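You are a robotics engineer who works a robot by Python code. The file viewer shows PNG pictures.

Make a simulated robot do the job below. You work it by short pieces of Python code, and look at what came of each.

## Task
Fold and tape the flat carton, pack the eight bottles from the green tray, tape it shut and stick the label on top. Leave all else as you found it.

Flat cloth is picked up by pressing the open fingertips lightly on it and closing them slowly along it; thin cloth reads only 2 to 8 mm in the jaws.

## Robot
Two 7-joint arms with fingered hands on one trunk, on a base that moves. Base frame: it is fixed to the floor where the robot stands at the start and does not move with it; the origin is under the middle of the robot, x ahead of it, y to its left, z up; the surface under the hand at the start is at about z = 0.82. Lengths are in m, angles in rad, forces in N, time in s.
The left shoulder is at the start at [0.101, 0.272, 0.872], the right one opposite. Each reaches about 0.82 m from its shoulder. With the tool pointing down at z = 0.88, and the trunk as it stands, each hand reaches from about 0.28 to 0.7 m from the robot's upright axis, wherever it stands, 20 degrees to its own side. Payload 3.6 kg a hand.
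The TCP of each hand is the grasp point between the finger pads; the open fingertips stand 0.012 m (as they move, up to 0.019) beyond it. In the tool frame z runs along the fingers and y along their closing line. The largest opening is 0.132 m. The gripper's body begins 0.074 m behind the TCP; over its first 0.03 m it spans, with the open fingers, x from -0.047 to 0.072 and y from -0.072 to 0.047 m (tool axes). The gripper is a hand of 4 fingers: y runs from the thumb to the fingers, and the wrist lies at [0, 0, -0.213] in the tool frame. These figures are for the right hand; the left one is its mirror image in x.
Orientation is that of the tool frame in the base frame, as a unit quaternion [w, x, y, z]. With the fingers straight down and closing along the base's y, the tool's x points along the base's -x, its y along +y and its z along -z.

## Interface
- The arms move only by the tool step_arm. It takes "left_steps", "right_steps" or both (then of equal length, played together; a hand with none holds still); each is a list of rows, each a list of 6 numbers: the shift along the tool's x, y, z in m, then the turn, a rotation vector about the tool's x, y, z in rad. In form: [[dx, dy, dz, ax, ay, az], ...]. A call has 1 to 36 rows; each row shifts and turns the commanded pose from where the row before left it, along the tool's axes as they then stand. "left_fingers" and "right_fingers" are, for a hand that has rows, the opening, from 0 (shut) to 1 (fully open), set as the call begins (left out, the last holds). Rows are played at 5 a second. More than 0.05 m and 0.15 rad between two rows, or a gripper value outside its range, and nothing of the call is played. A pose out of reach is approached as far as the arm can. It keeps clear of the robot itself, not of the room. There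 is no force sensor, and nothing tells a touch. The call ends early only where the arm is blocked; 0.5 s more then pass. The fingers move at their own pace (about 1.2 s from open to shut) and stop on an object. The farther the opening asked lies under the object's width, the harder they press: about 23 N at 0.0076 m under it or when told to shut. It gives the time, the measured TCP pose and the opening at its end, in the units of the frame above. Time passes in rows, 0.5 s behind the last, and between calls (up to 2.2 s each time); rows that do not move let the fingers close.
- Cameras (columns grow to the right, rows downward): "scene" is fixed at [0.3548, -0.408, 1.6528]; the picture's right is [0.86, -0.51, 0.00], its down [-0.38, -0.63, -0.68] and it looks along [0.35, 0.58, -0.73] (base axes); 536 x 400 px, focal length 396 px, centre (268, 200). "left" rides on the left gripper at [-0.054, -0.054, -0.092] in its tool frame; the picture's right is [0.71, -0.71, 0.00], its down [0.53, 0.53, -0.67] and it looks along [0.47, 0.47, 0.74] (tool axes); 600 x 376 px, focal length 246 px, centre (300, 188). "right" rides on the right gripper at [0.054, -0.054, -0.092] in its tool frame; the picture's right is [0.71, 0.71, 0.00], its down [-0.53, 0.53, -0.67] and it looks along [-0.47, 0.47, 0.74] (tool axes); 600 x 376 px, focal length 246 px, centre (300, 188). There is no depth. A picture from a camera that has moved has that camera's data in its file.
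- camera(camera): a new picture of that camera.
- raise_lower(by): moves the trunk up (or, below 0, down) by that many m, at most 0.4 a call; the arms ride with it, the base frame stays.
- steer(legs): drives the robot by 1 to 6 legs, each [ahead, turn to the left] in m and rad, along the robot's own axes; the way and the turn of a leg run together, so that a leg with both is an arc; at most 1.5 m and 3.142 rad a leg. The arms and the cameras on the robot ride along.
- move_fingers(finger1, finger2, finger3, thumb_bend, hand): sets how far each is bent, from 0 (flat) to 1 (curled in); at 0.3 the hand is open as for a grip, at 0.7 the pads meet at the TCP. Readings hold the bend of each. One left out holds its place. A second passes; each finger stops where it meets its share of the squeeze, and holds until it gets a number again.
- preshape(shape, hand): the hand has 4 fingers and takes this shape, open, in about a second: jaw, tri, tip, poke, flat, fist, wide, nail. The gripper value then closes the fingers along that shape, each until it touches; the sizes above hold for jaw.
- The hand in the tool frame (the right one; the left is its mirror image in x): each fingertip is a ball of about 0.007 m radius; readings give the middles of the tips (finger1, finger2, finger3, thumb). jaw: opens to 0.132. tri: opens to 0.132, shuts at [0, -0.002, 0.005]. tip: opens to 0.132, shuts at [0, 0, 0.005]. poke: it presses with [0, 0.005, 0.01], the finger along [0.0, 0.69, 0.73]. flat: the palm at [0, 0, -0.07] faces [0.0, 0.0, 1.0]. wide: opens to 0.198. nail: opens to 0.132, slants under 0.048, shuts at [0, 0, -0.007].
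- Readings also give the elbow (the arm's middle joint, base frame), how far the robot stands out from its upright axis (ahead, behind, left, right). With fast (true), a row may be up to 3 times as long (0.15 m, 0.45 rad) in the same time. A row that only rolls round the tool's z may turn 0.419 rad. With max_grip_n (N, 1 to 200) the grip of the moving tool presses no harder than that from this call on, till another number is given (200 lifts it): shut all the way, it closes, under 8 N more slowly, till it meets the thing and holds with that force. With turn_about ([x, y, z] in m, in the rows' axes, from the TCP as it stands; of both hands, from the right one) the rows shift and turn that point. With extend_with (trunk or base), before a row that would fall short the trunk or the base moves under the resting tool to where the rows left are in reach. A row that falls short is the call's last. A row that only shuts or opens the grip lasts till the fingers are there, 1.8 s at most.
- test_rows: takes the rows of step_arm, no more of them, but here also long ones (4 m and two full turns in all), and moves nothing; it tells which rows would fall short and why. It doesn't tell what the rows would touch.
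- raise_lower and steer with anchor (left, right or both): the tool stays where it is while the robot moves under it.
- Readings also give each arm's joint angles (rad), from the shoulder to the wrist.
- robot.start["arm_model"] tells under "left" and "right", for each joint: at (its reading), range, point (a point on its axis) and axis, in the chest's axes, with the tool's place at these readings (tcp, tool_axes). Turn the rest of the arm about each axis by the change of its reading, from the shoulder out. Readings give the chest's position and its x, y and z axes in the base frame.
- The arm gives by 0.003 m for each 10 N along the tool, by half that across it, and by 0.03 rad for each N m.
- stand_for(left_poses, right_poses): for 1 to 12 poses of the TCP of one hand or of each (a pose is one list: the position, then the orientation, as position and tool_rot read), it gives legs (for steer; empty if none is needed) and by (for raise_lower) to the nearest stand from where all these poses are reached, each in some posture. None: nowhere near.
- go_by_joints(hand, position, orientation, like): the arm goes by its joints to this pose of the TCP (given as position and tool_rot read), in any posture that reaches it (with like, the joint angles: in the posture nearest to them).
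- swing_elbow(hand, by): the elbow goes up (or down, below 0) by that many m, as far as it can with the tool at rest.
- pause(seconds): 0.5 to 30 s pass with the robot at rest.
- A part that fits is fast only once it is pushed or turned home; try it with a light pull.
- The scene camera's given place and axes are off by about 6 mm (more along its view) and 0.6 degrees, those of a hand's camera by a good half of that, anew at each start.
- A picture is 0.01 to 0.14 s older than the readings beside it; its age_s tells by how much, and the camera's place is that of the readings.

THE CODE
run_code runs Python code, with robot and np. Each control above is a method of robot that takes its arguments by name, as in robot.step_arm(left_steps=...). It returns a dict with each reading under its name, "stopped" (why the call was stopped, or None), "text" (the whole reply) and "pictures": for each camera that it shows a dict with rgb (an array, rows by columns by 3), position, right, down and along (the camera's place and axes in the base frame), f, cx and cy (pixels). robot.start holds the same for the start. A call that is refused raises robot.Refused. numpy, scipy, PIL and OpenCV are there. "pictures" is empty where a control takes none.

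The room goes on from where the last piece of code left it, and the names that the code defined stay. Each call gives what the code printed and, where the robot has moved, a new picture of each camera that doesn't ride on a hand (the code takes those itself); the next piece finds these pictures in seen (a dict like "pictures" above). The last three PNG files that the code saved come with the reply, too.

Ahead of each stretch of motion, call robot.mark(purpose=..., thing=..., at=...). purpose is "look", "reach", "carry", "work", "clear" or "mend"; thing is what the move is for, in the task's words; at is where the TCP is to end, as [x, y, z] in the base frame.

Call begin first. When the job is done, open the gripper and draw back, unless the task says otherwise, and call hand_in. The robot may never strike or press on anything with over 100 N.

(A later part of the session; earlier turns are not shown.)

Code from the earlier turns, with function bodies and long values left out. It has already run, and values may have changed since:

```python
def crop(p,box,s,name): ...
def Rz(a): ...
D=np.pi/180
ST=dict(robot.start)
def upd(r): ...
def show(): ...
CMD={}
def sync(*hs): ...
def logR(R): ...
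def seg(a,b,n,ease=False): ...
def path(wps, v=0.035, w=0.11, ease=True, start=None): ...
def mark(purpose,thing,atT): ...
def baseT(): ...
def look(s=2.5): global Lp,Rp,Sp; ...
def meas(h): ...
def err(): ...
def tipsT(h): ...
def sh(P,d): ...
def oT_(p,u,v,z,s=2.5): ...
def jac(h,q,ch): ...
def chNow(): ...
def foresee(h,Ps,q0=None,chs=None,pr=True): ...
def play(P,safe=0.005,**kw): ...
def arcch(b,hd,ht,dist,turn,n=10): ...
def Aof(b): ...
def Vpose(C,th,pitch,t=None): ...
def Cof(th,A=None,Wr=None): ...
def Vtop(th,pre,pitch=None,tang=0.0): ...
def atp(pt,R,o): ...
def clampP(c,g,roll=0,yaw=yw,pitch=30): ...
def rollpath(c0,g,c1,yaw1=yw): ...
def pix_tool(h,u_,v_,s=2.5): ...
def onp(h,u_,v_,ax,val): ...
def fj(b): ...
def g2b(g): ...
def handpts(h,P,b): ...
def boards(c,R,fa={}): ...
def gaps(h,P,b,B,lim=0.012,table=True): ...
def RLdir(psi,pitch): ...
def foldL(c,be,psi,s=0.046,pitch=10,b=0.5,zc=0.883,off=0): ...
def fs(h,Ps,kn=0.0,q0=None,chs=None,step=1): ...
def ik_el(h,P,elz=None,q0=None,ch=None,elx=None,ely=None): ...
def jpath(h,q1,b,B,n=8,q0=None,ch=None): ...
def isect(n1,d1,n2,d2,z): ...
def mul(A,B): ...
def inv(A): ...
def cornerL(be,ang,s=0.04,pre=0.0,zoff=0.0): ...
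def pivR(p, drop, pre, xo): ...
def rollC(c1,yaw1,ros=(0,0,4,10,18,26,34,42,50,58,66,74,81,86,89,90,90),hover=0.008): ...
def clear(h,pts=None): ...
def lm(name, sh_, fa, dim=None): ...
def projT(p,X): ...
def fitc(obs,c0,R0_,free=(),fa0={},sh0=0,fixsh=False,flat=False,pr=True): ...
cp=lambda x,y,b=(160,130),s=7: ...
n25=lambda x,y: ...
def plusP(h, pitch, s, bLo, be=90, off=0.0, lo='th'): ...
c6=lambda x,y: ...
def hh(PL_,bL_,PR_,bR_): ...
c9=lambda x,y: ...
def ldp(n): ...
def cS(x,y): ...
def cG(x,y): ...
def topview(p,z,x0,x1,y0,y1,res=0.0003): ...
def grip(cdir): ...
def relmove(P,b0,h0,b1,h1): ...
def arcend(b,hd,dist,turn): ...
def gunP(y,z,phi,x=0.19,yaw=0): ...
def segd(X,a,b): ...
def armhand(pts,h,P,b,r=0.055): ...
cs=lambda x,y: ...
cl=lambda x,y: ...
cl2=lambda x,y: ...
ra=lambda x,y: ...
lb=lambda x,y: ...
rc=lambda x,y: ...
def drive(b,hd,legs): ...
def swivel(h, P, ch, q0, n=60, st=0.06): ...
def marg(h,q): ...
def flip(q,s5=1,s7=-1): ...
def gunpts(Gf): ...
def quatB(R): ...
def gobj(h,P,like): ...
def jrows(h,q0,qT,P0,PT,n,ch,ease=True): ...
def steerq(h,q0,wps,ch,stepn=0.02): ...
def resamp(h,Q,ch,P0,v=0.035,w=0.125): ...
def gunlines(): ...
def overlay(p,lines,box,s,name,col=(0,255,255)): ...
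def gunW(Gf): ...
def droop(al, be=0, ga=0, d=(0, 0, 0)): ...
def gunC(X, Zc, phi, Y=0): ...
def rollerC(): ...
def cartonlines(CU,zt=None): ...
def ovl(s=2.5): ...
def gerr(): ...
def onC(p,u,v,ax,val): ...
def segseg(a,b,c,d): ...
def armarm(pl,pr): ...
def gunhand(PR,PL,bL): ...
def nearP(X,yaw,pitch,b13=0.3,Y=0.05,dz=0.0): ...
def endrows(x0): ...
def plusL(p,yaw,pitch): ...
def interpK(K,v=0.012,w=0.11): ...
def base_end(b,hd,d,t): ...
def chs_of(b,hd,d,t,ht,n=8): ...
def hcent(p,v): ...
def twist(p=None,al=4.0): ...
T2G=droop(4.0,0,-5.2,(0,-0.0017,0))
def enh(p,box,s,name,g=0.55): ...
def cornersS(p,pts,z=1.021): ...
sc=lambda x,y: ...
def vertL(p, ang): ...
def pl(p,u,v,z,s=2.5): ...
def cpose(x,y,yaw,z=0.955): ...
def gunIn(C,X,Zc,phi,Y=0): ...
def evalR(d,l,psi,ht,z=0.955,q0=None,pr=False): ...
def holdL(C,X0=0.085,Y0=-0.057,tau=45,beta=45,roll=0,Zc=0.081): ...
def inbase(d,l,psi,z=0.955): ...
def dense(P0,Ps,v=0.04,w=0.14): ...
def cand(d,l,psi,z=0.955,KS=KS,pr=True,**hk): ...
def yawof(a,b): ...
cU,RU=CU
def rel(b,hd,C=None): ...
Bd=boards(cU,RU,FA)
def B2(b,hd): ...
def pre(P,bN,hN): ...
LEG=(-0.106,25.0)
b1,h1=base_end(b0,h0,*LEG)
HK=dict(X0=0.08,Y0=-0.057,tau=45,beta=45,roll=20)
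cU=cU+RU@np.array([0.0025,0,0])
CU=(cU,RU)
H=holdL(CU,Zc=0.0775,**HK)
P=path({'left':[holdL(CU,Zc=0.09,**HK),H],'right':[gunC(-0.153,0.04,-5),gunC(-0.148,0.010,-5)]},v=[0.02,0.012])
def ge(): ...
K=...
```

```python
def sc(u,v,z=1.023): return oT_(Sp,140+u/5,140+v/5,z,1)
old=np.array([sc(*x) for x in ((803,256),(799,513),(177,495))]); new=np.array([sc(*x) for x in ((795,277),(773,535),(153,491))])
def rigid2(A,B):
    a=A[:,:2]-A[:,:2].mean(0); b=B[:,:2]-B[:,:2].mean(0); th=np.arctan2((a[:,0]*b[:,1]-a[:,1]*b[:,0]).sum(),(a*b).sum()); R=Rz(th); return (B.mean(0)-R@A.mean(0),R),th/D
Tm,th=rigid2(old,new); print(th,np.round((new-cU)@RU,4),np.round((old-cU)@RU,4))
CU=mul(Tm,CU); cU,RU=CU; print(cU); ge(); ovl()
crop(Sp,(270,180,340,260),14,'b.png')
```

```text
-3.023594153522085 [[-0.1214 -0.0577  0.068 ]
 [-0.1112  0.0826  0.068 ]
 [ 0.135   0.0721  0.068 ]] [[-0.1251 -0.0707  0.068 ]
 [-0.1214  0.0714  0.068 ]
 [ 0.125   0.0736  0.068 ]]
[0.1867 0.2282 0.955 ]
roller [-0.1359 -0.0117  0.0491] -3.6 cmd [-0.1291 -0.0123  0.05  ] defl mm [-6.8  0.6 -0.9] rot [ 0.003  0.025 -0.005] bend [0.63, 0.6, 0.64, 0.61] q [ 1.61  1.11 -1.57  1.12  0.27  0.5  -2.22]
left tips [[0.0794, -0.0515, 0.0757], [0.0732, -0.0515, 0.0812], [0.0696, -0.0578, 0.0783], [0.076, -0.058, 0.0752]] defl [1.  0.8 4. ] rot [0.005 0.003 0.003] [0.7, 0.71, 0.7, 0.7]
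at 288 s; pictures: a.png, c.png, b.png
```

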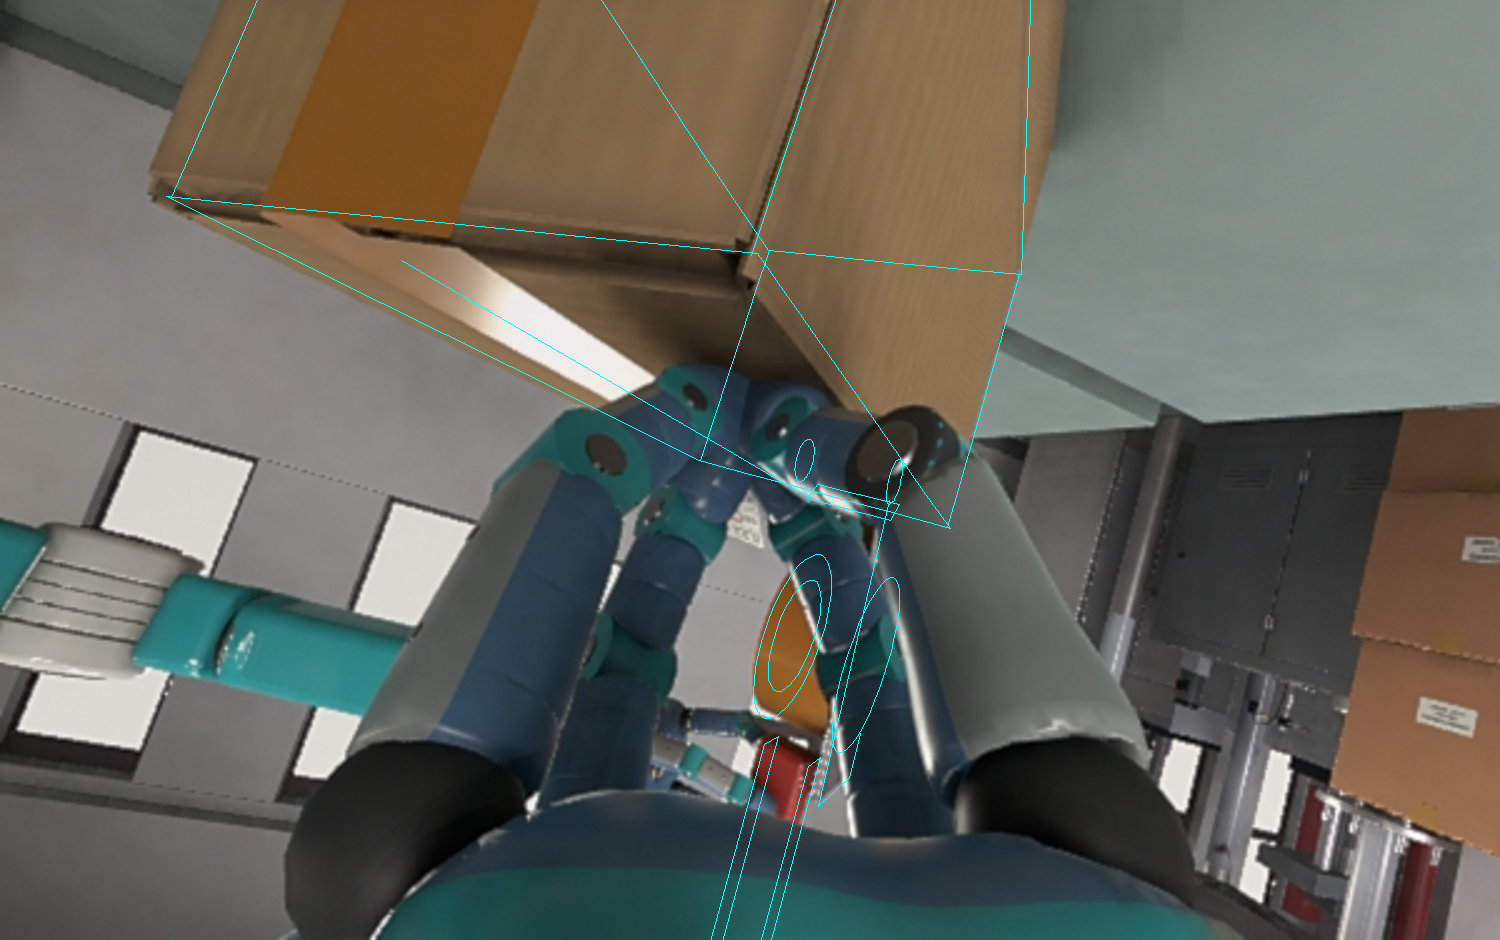

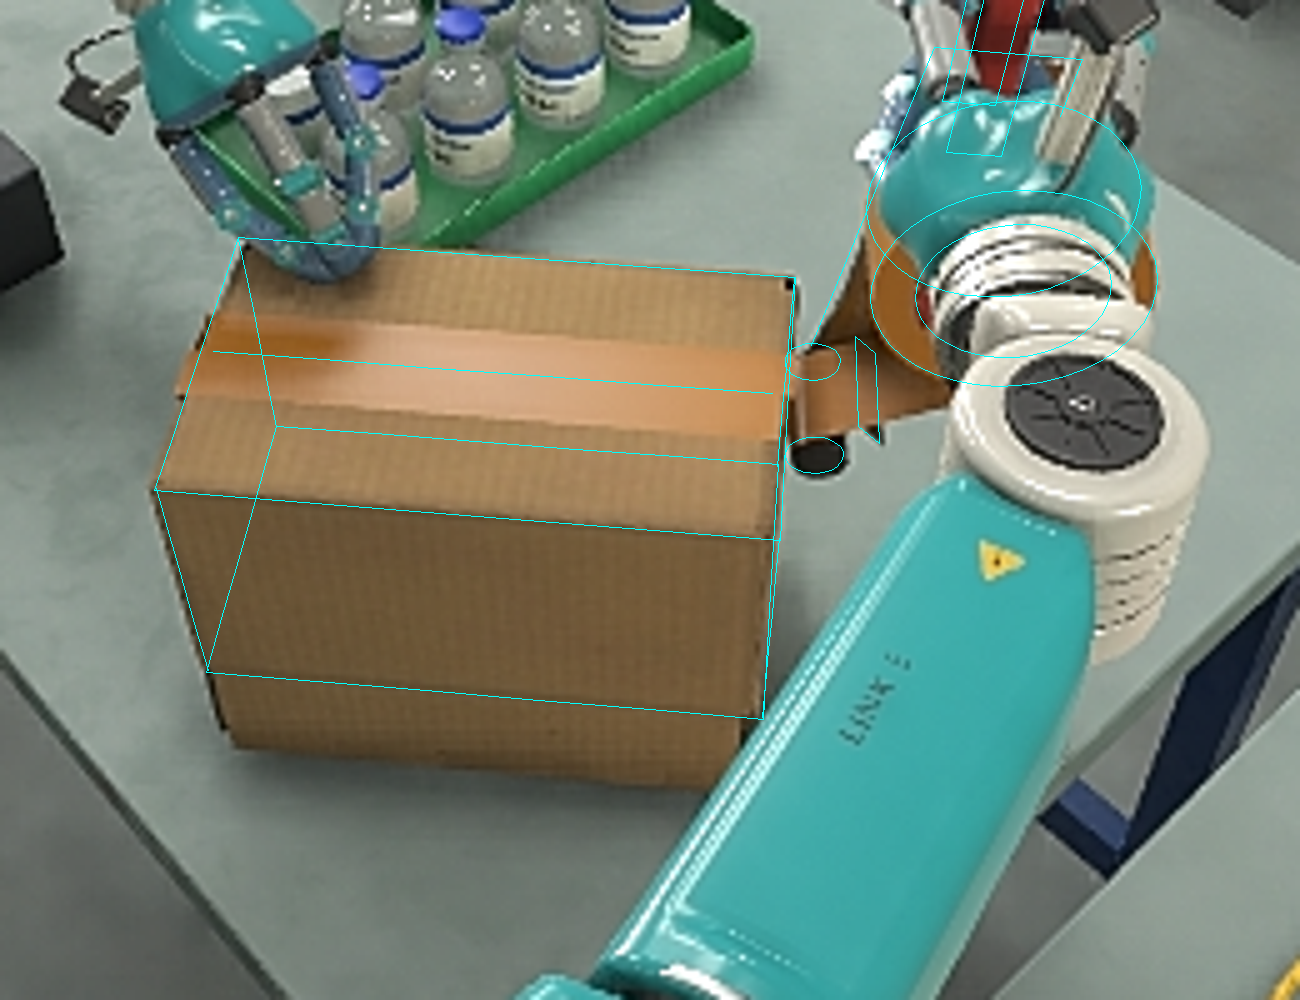

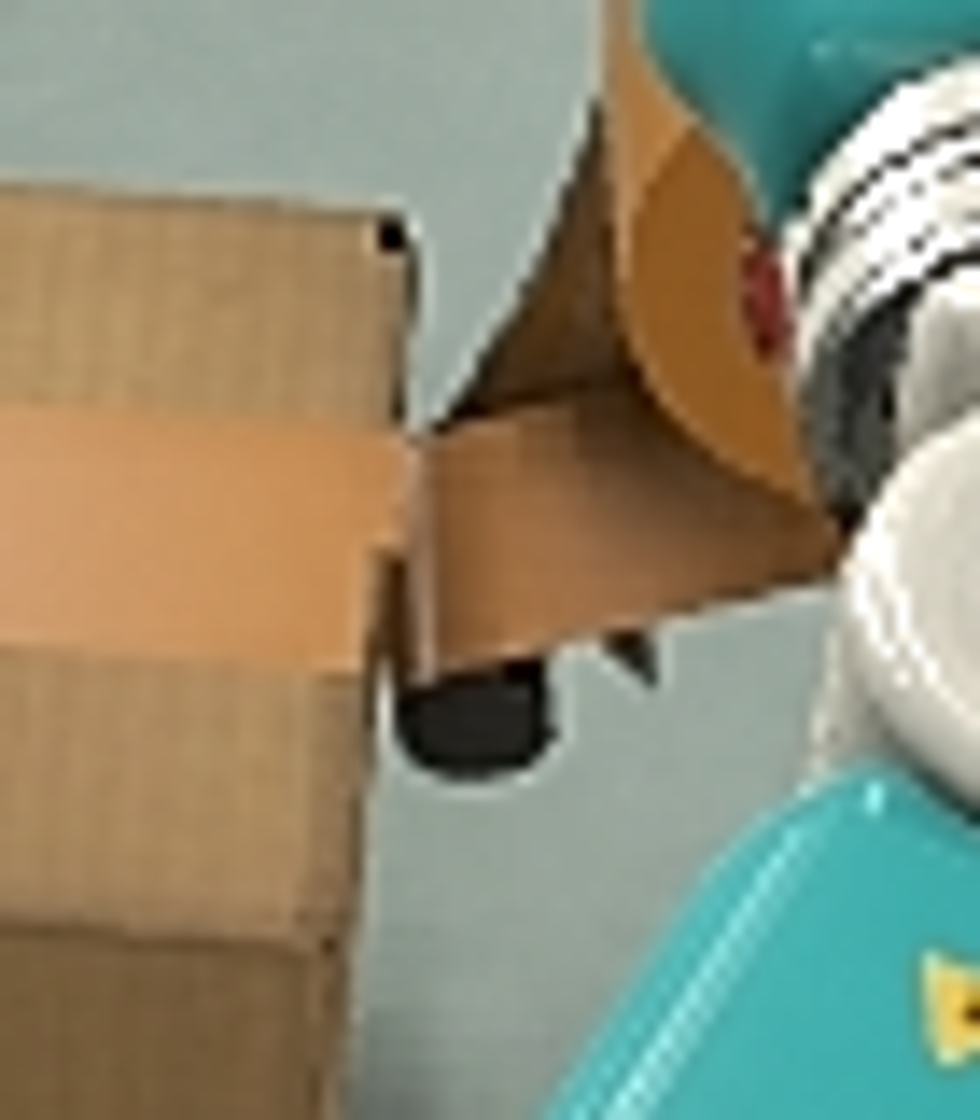

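```python
HL=sh(CMD['left'],[0,0,-0.0015])
K=[(-0.129,0.057,-5,-0.009),(-0.129,0.064,-5,-0.006),(-0.1285,0.070,-5,-0.003),(-0.127,0.075,-5,-0.001),(-0.124,0.0785,-5,0),(-0.118,0.080,-4,0),(-0.110,0.0795,-3,0),(-0.10,0.079,-2,0)]
K+=[(*k,0) for k in interpK([(-0.10,0.079,-2),(-0.03,0.079,5),(0.0,0.079,9)],v=0.013)]
PR=[gunC(*k) for k in K]
mark('work','tape',PR[-1][0])
play({'right':PR,'left':[HL]*len(PR)}); ge(); look(); ovl()
```

```text
right elbow z 1.242..1.288 end [-0.16 -0.13  1.29] q [ 1.81  1.3  -1.58  1.95  0.06 -0.23 -2.12] min|q6| 0.02 margin 0.56 (j4) err 0.000 {}
  left elbow z 1.233..1.233 end [-0.03  0.67  1.23] q [ 1.75  0.56 -1.68  1.1  -0.53  0.84  1.74] min|q6| 0.84 margin 0.89 (j3) err 0.000 {}
roller [ 0.0023 -0.001   0.0817] 9.1 cmd [0.    0.    0.079] defl mm [ 2.3 -1.   2.7] rot [-0.006  0.001 -0.002] bend [0.63, 0.61, 0.63, 0.62] q [ 1.75  1.3  -1.5   1.95  0.19 -0.24 -2.27]
left tips [[0.0795, -0.0516, 0.0759], [0.0733, -0.0516, 0.0815], [0.0698, -0.0579, 0.0786], [0.0761, -0.0581, 0.0754]] defl [1.1 0.7 5.7] rot [0.004 0.009 0.003] [0.7, 0.71, 0.7, 0.7]
at 292 s; pictures: scene, a.png, b.png, c.png
```

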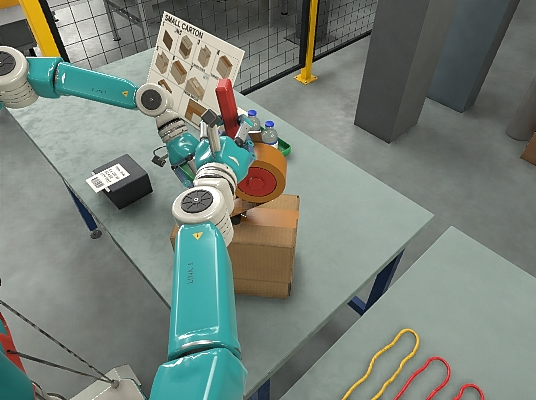

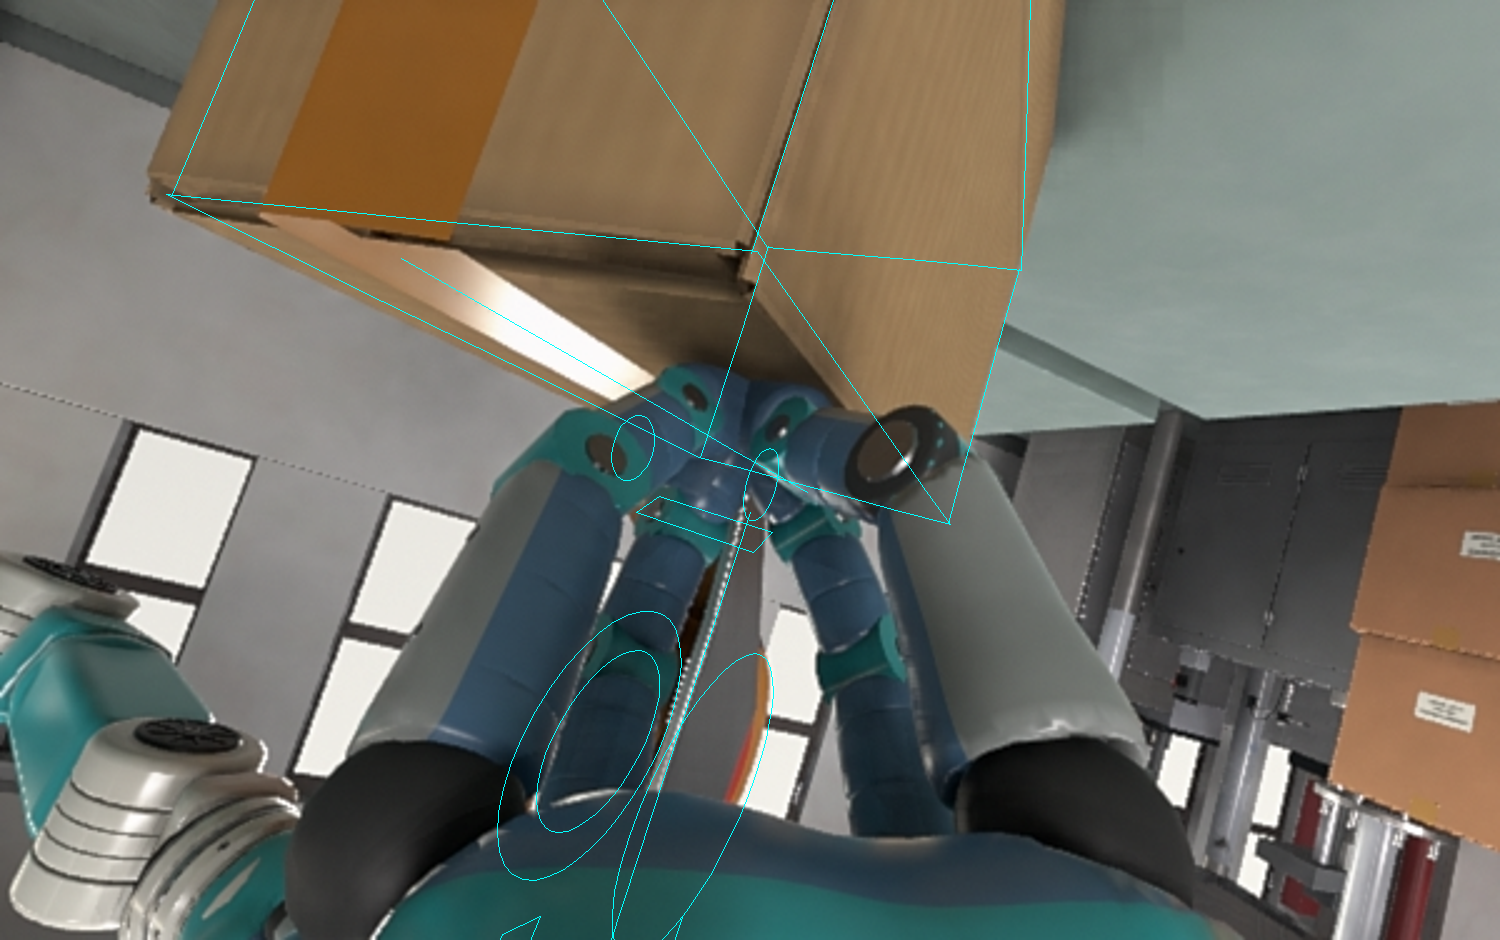

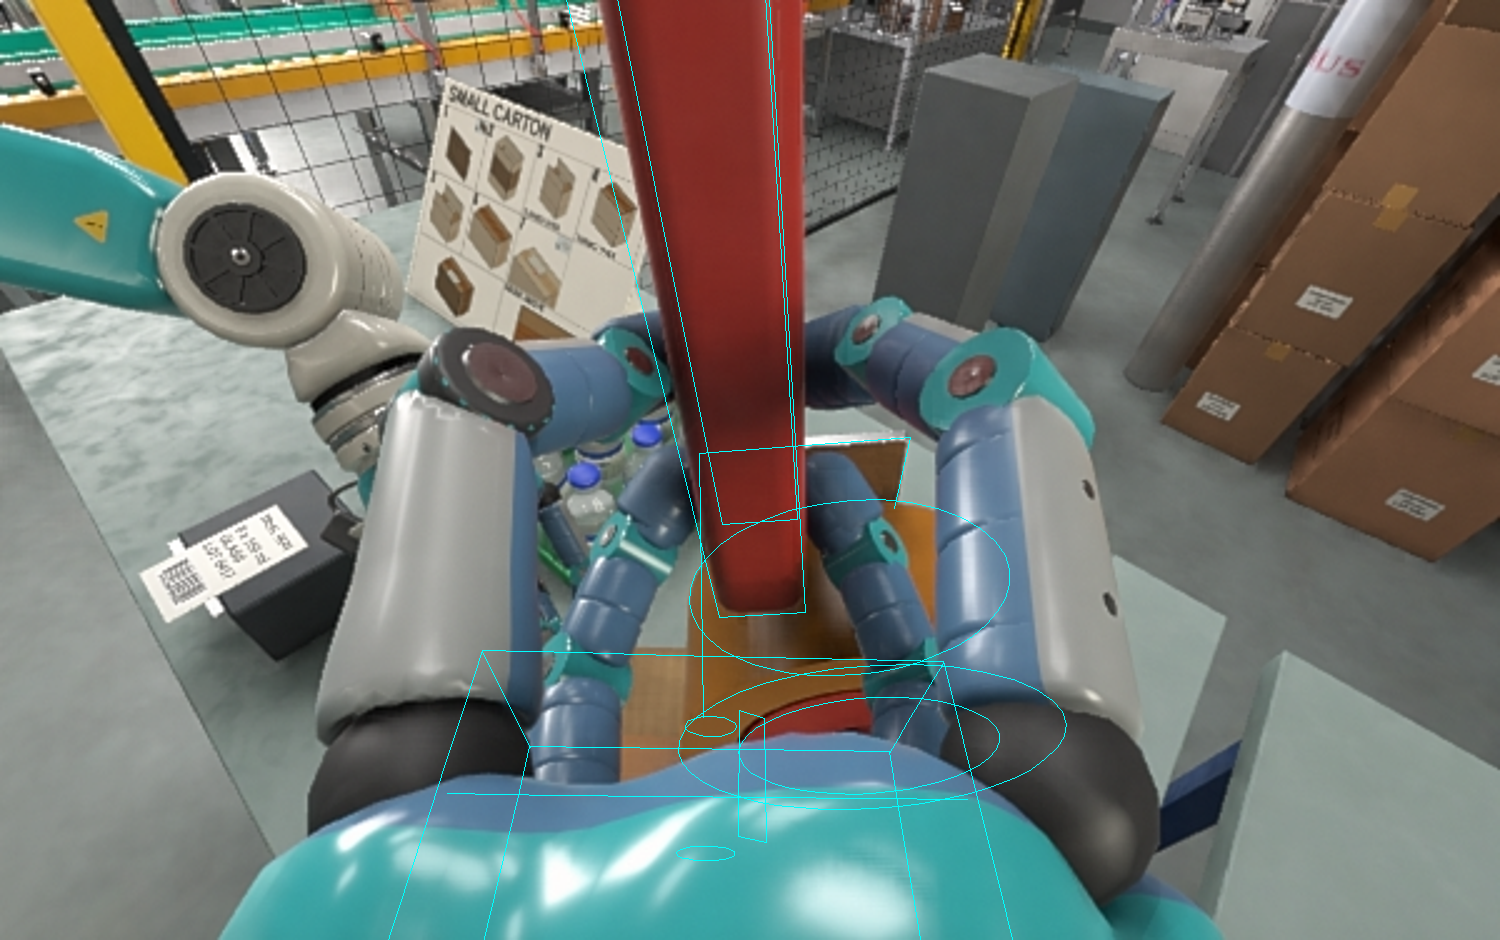

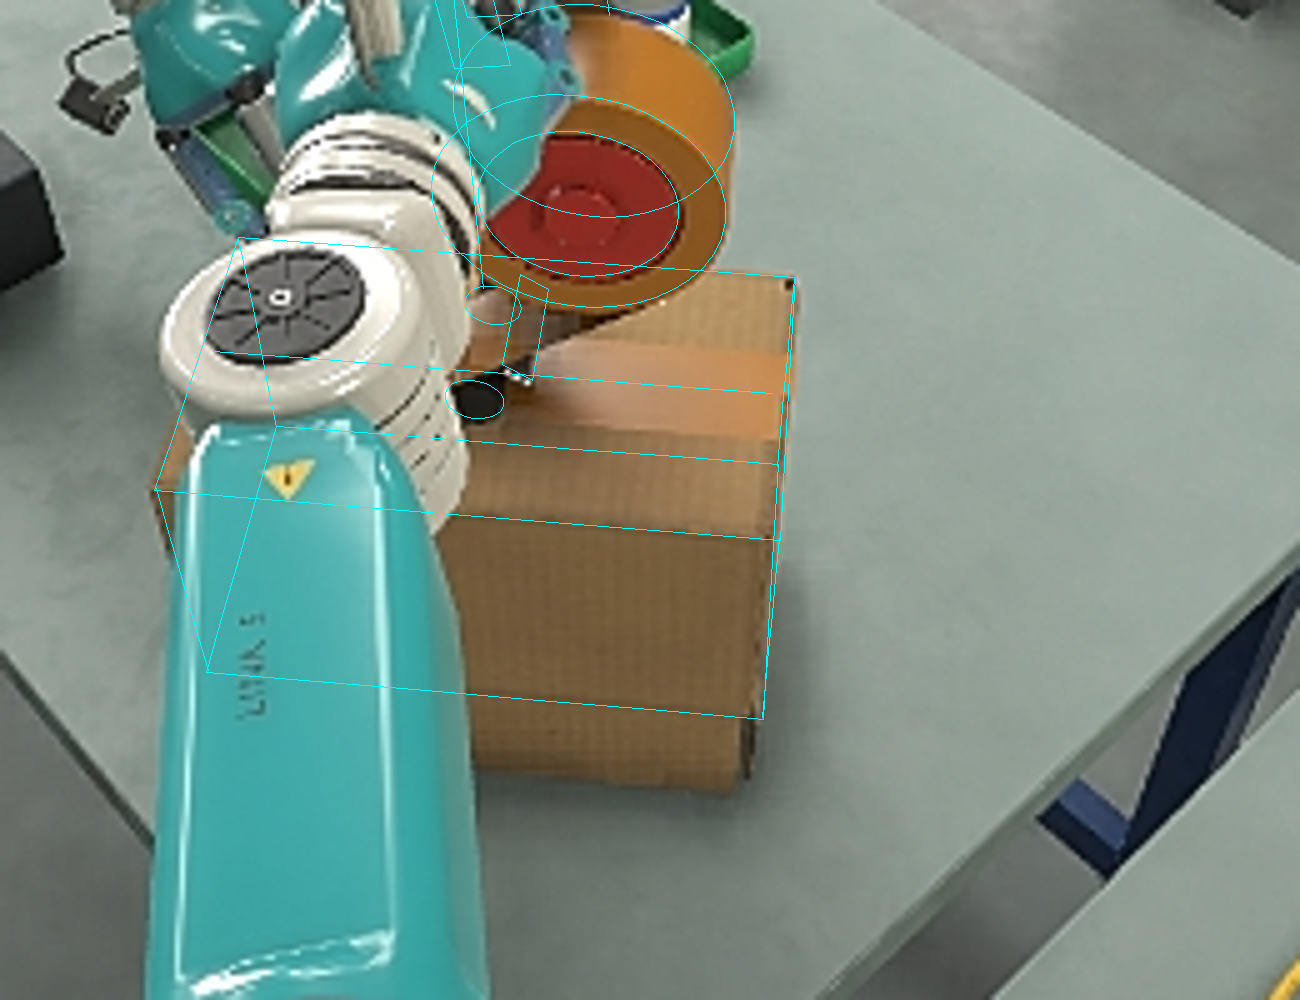

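```python
K=interpK([(0.0,0.079,9),(0.04,0.0795,20),(0.08,0.079,37),(0.112,0.078,52)],v=0.012,w=0.09)
PR=[gunC(*k) for k in K]; Lm=meas('left'); print([gunhand(p,Lm,0.7) for p in PR[3:]])
mark('work','tape',PR[-1][0])
play({'right':PR}); ge(); look(); ovl(); twist()
```

```text
[(0.021, 'roller', 'f2.tip'), (0.012, 'plate', 'f2.m'), (0.009, 'plate', 'f2.m'), (0.012, 'roller', 'f2.tip'), (0.012, 'roller', 'f1.d'), (0.011, 'roller', 'f1.m'), (0.013, 'roller', 'f1.m')]
  right elbow z 1.285..1.338 end [-0.09  0.03  1.34] q [ 2.06  0.72 -1.68  2.4   0.12 -1.28 -2.63] min|q6| 0.31 margin 0.12 (j4) err 0.000 {}
roller [0.1112 0.0007 0.0788] 53.2 cmd [0.112 0.    0.078] defl mm [-0.8  0.7  0.8] rot [-0.008  0.02   0.002] bend [0.63, 0.6, 0.63, 0.62] q [ 2.06  0.72 -1.67  2.41  0.12 -1.3  -2.66]
left tips [[0.0795, -0.0515, 0.0759], [0.0733, -0.0514, 0.0815], [0.0698, -0.0578, 0.0786], [0.0761, -0.0579, 0.0754]] defl [1.1 0.9 5.7] rot [0.003 0.009 0.004] [0.7, 0.71, 0.7, 0.7]
twist -5.33 off -0.0014 [-2.6  6.   5.5 -0.5 -1.  -0.5  0.8] [74, 59, 55, 60, 59, 39, 34]
at 294 s; pictures: scene, a.png, b.png, c.png
```

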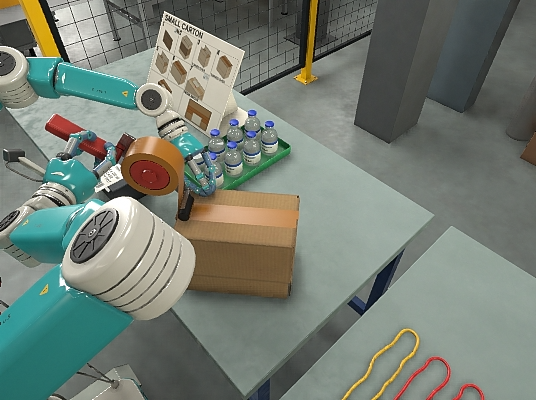

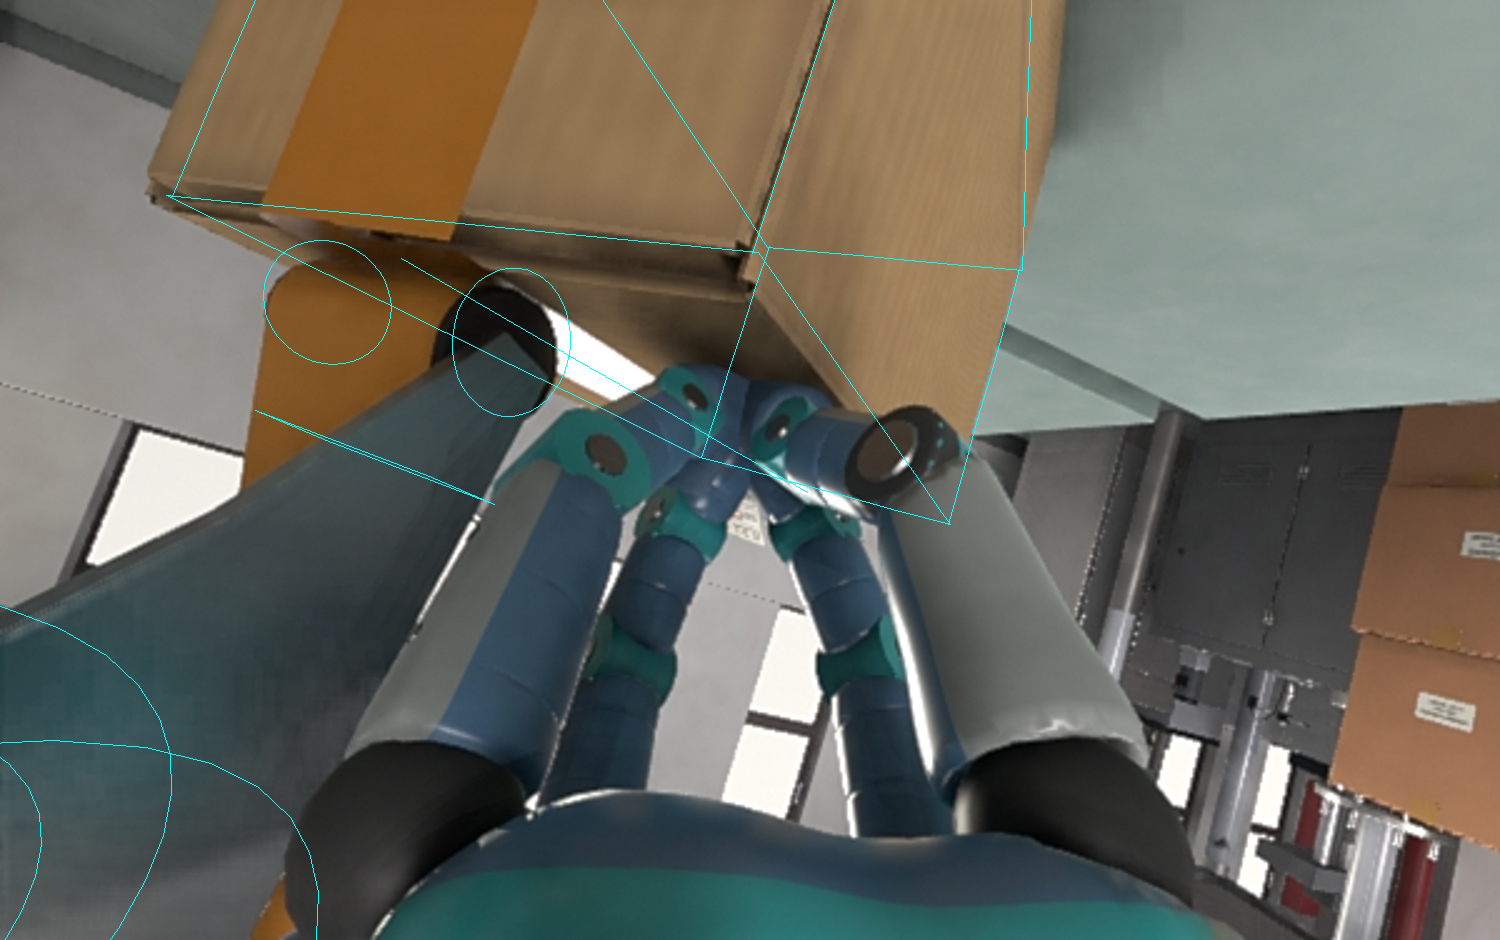

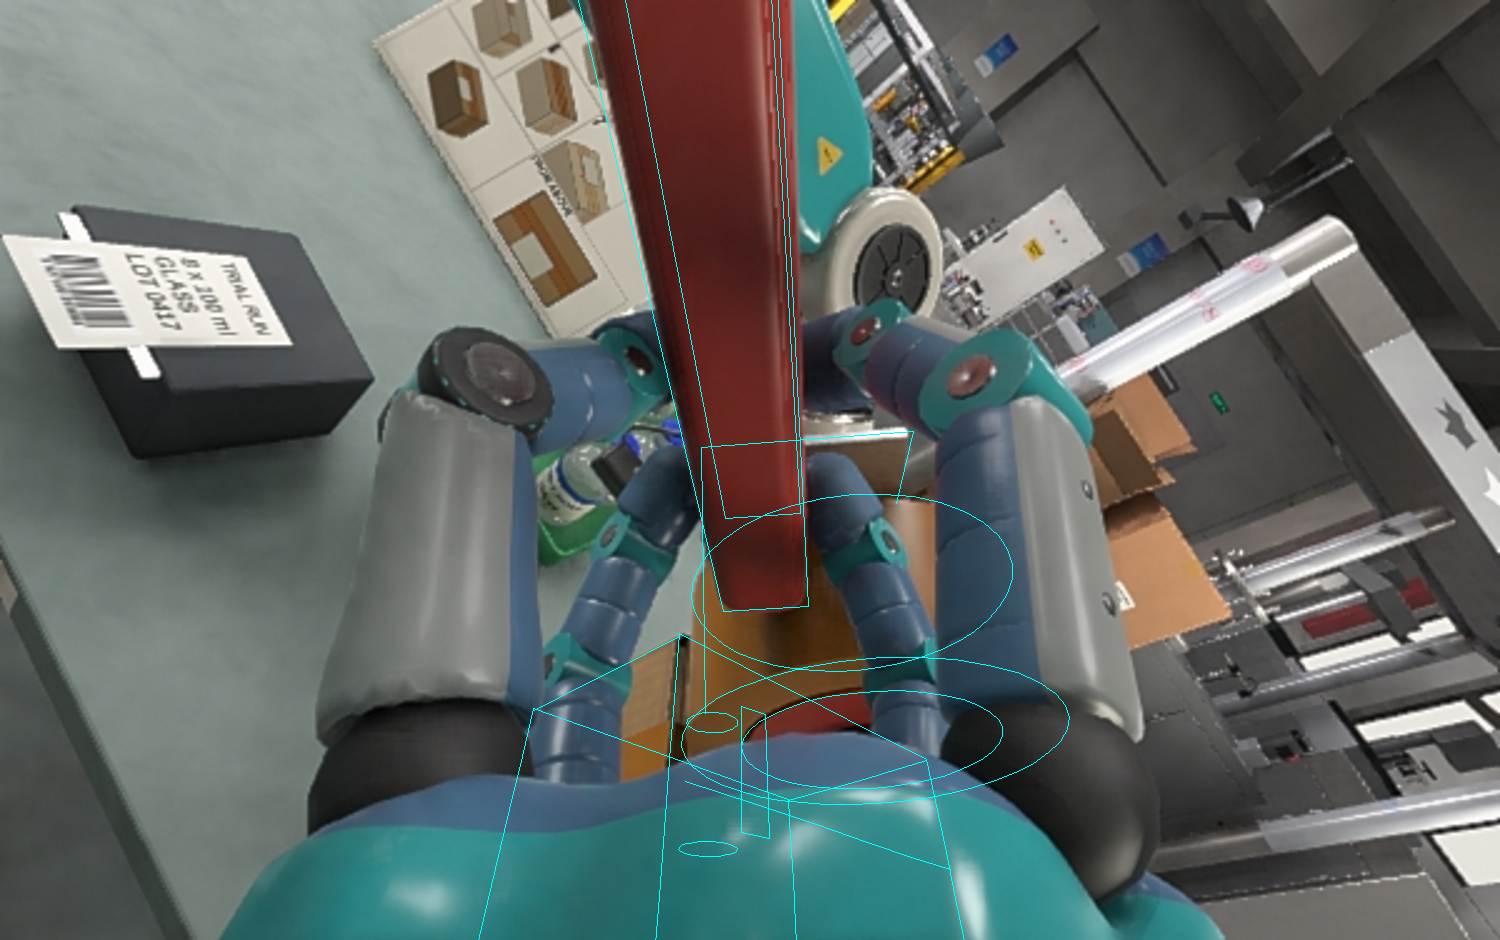

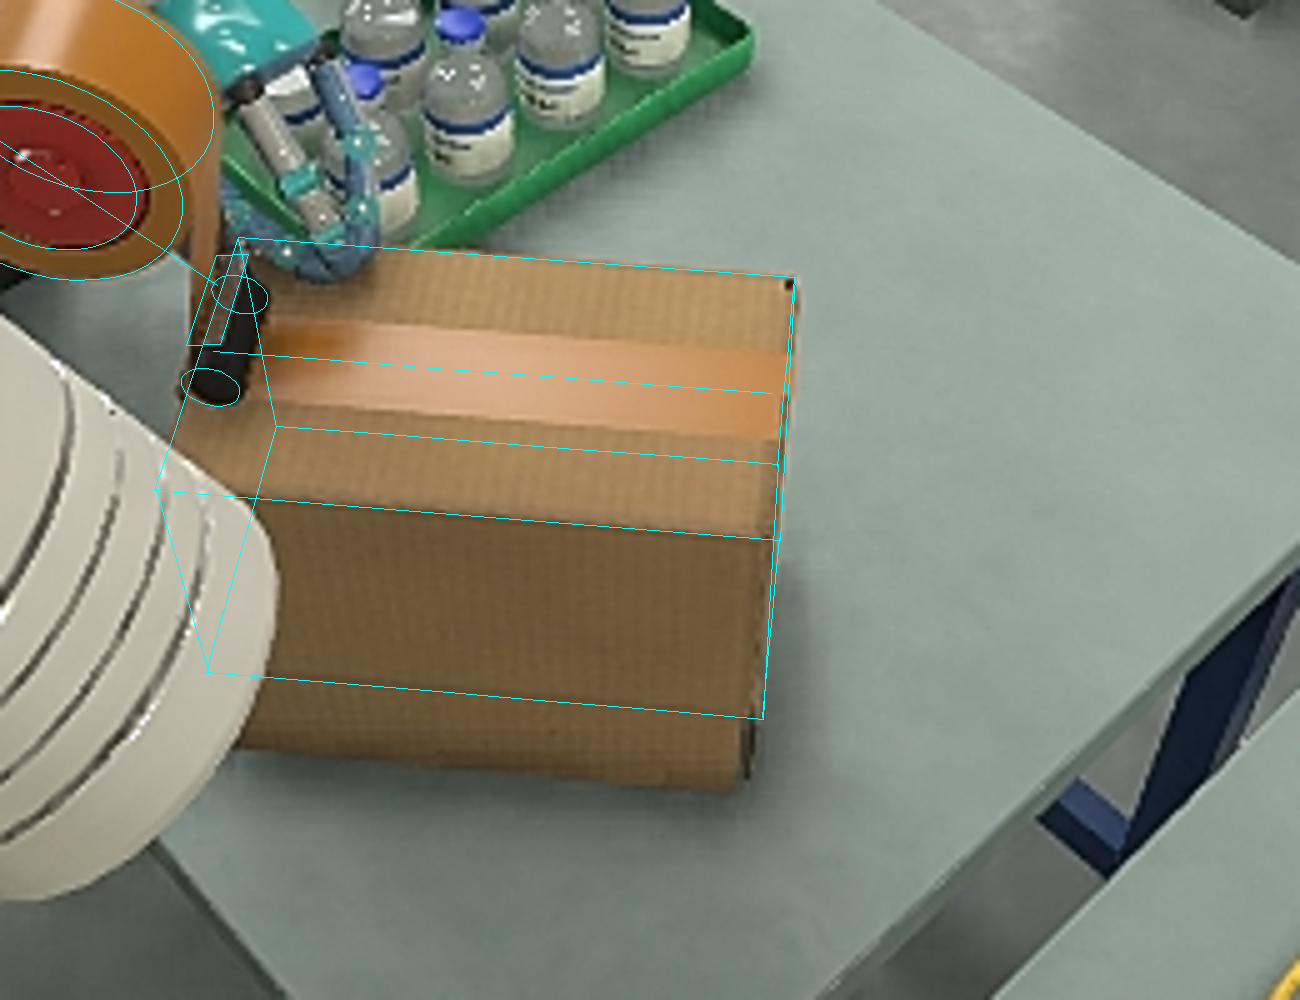

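```python
K=[(0.119,0.078,53),(0.126,0.079,54),(0.132,0.0795,55),(0.1365,0.077,56),(0.137,0.072,56),(0.1345,0.066,56),(0.1315,0.060,56),(0.1305,0.054,56),(0.1305,0.048,56)]
PR=[gunC(*k) for k in K]; print([gunhand(p,Lm,0.7) for p in PR[::2]])
mark('work','tape',gunC(0.1305,0.012,56)[0])
play({'right':PR}); ge(); look(); ovl()
```

```text
[(0.015, 'roller', 'f1.m'), (0.019, 'roller', 'f1.m'), (0.022, 'blade', 'f1.p'), (0.023, 'blade', 'f1.m'), (0.027, 'blade', 'f1.m')]
  right elbow z 1.317..1.338 end [-0.07  0.08  1.32] q [ 2.04  0.55 -1.73  2.39  0.06 -1.44 -2.64] min|q6| 1.31 margin 0.12 (j4) err 0.000 {}
roller [0.1345 0.0002 0.044 ] 55.1 cmd [0.1305 0.     0.048 ] defl mm [ 4.   0.2 -4. ] rot [-0.001 -0.015  0.001] bend [0.63, 0.61, 0.63, 0.61] q [ 2.03  0.54 -1.72  2.39  0.06 -1.45 -2.64]
left tips [[0.0794, -0.0516, 0.0759], [0.0733, -0.0516, 0.0815], [0.0697, -0.0579, 0.0786], [0.076, -0.0581, 0.0754]] defl [1.1 0.7 5.7] rot [0.004 0.009 0.004] [0.7, 0.71, 0.7, 0.7]
at 296 s; pictures: scene, a.png, b.png, c.png
```

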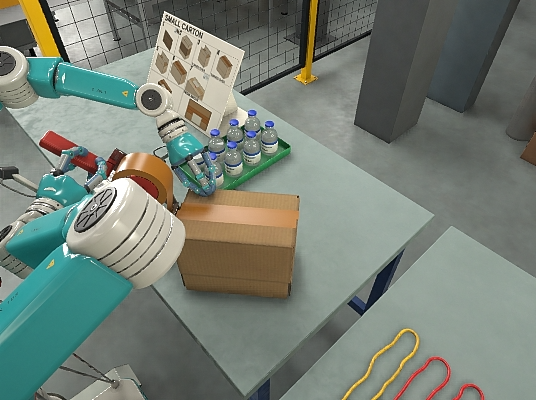

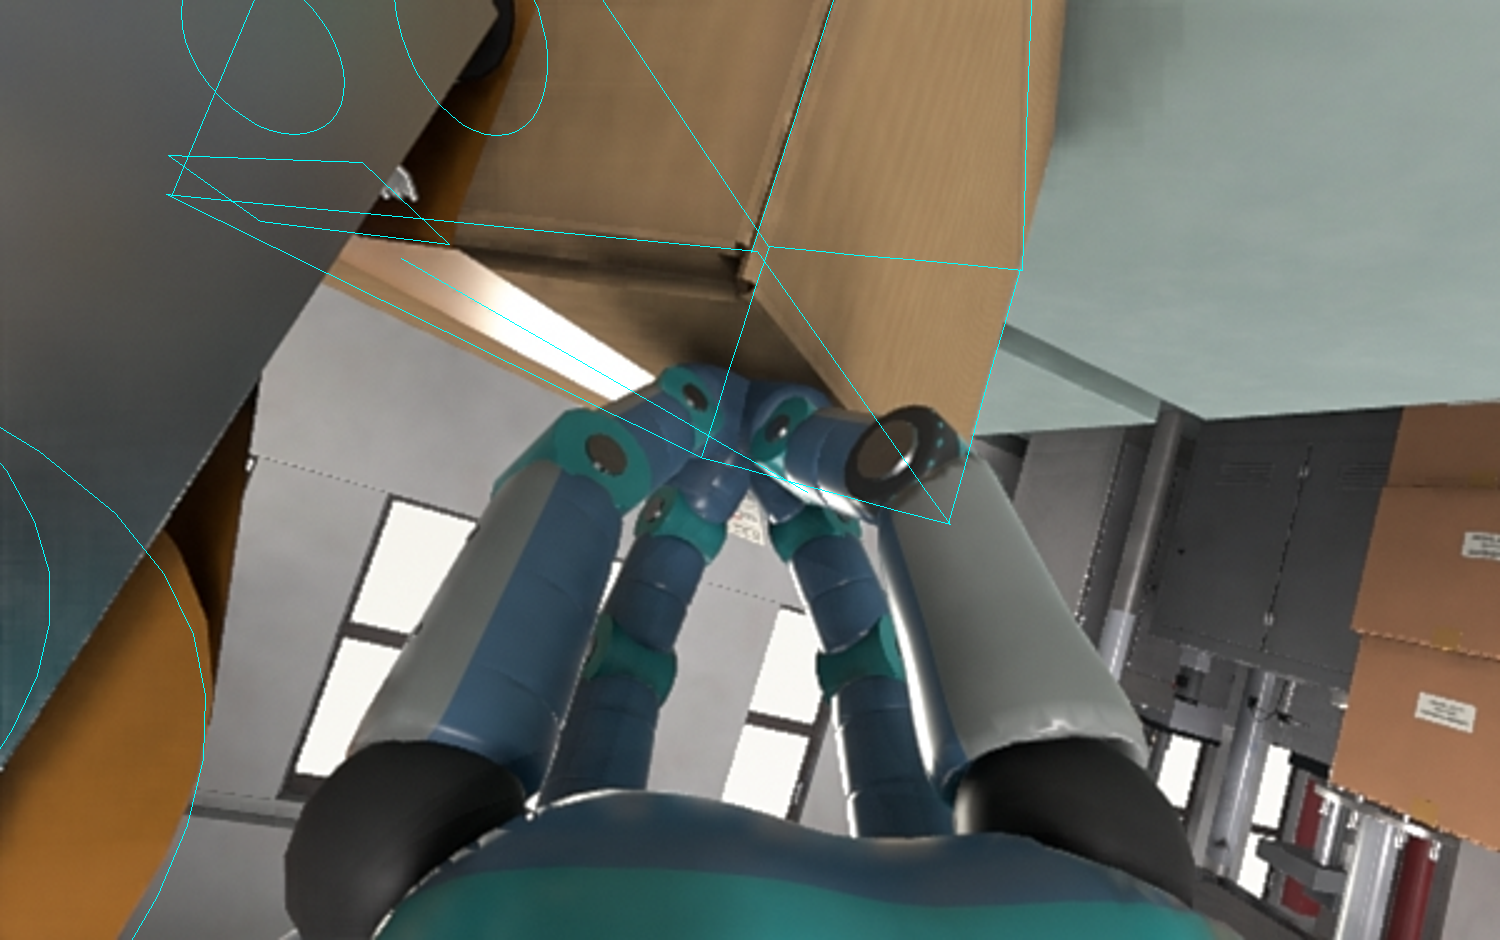

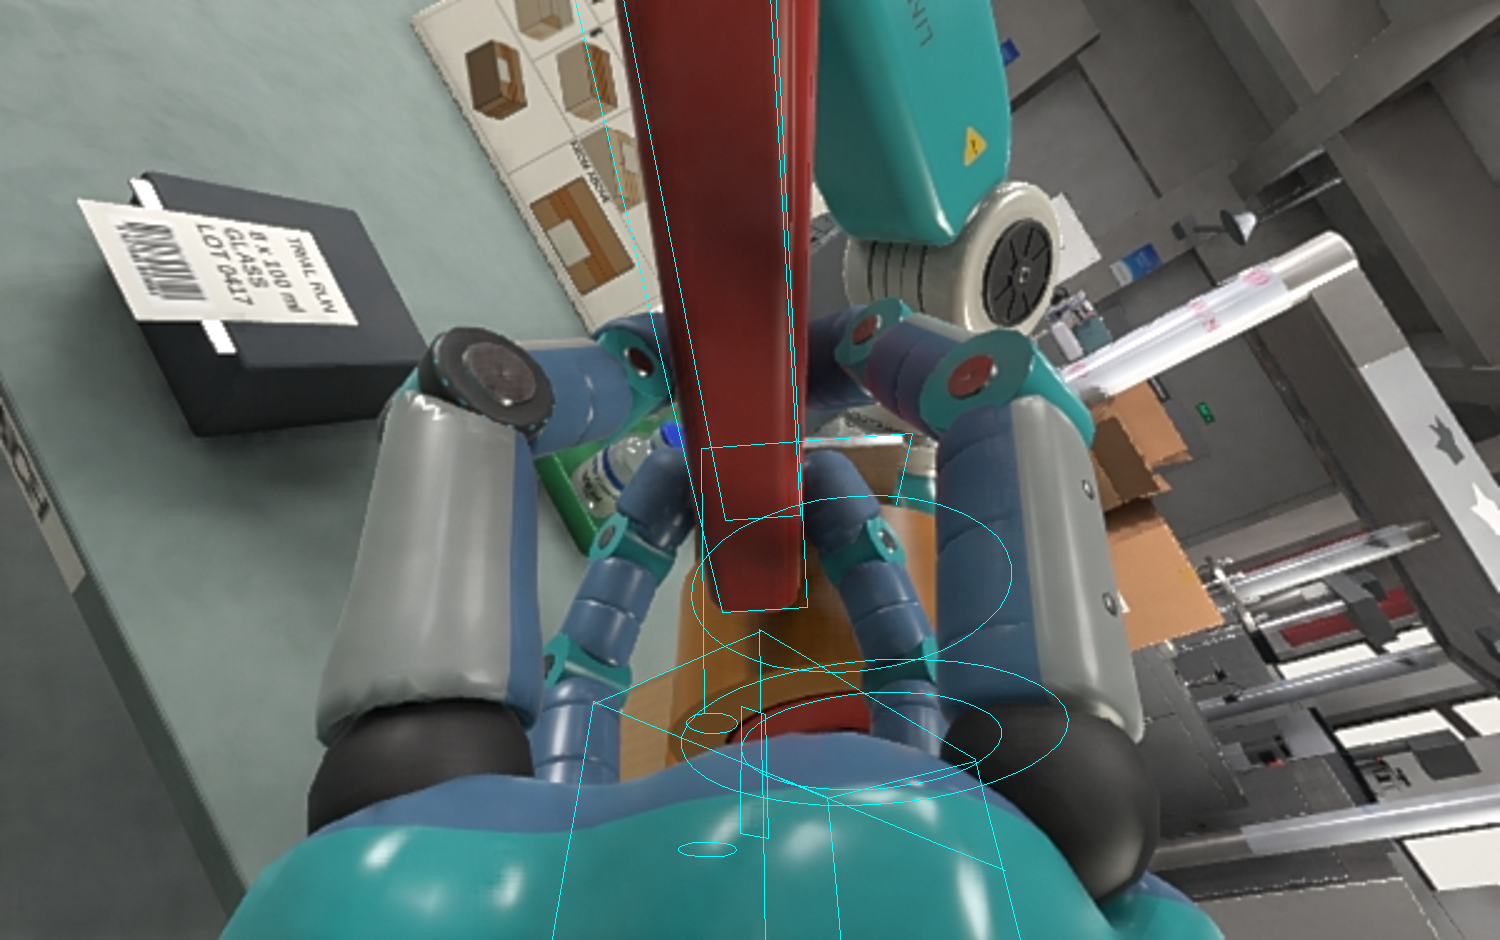

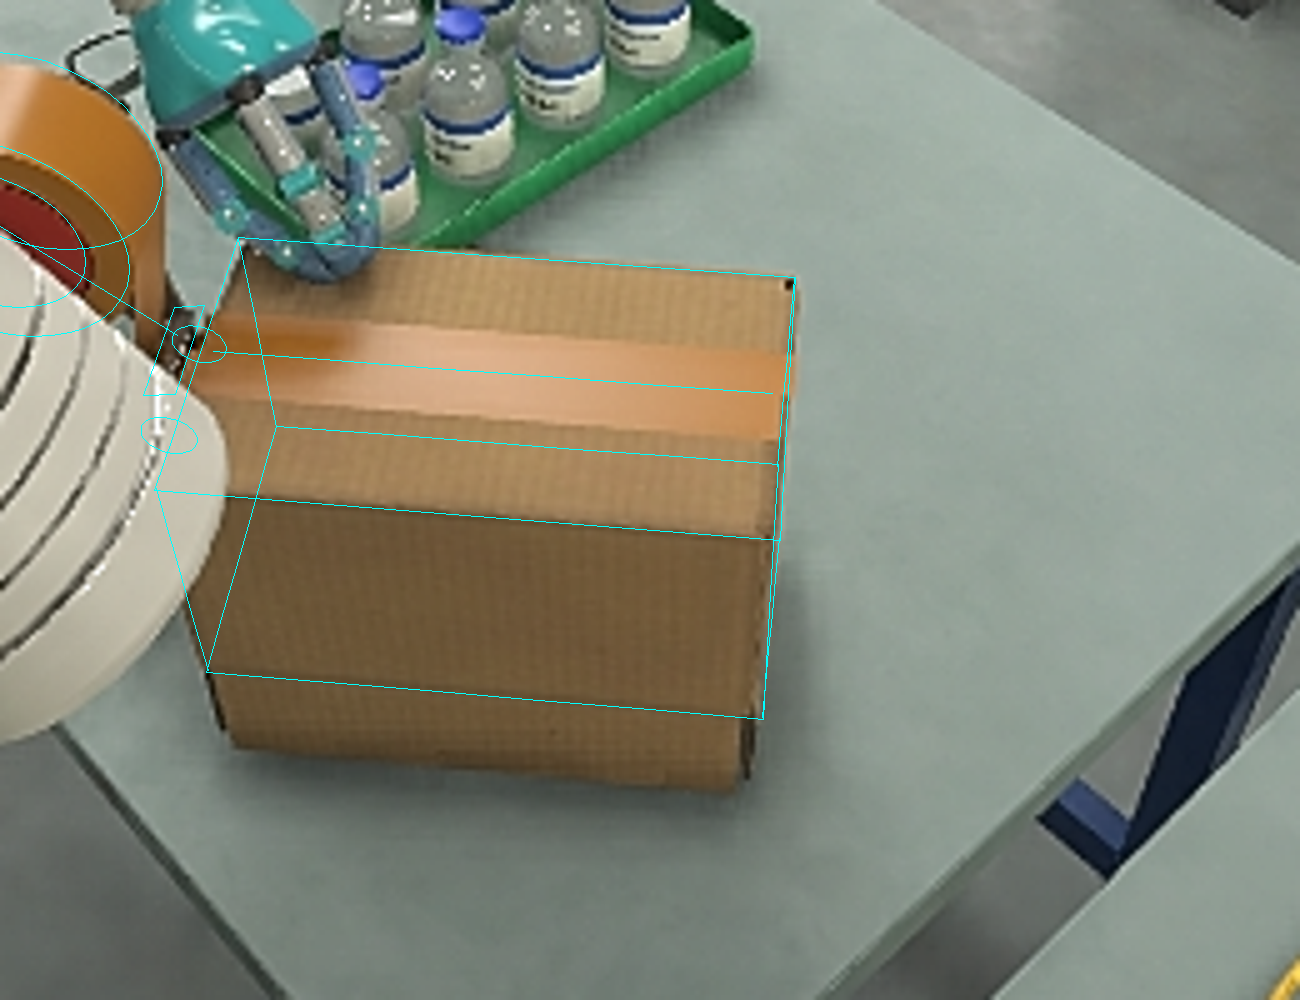

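```python
K=[(0.127,0.050,56),(0.1235,0.052,56),(0.123,0.050,56),(0.123,0.044,56),(0.123,0.037,56),(0.123,0.030,56),(0.123,0.024,56)]
play({'right':[gunC(*k) for k in K]}); ge(); look(); ovl(); twist()
```

```text
right elbow z 1.299..1.319 end [-0.06  0.08  1.3 ] q [ 1.98  0.53 -1.79  2.38 -0.03 -1.47 -2.63] min|q6| 1.42 margin 0.12 (j4) err 0.000 {}
roller [ 0.129  -0.0001  0.0192] 54.6 cmd [0.123 0.    0.024] defl mm [ 6.  -0.1 -4.8] rot [-0.001 -0.025  0.003] bend [0.63, 0.62, 0.63, 0.61] q [ 1.97  0.52 -1.78  2.39 -0.03 -1.47 -2.62]
left tips [[0.0788, -0.0516, 0.0759], [0.0726, -0.0516, 0.0815], [0.0691, -0.0579, 0.0786], [0.0754, -0.0581, 0.0754]] defl [0.4 0.7 5.7] rot [0.005 0.01  0.006] [0.7, 0.71, 0.7, 0.7]
twist -2.08 off -0.0013 [-0.1  1.2  1.3 -5.  -3.3 -0.1  0.7] [60, 60, 55, 59, 56, 38, 34]
at 298 s; pictures: scene, a.png, b.png, c.png
```

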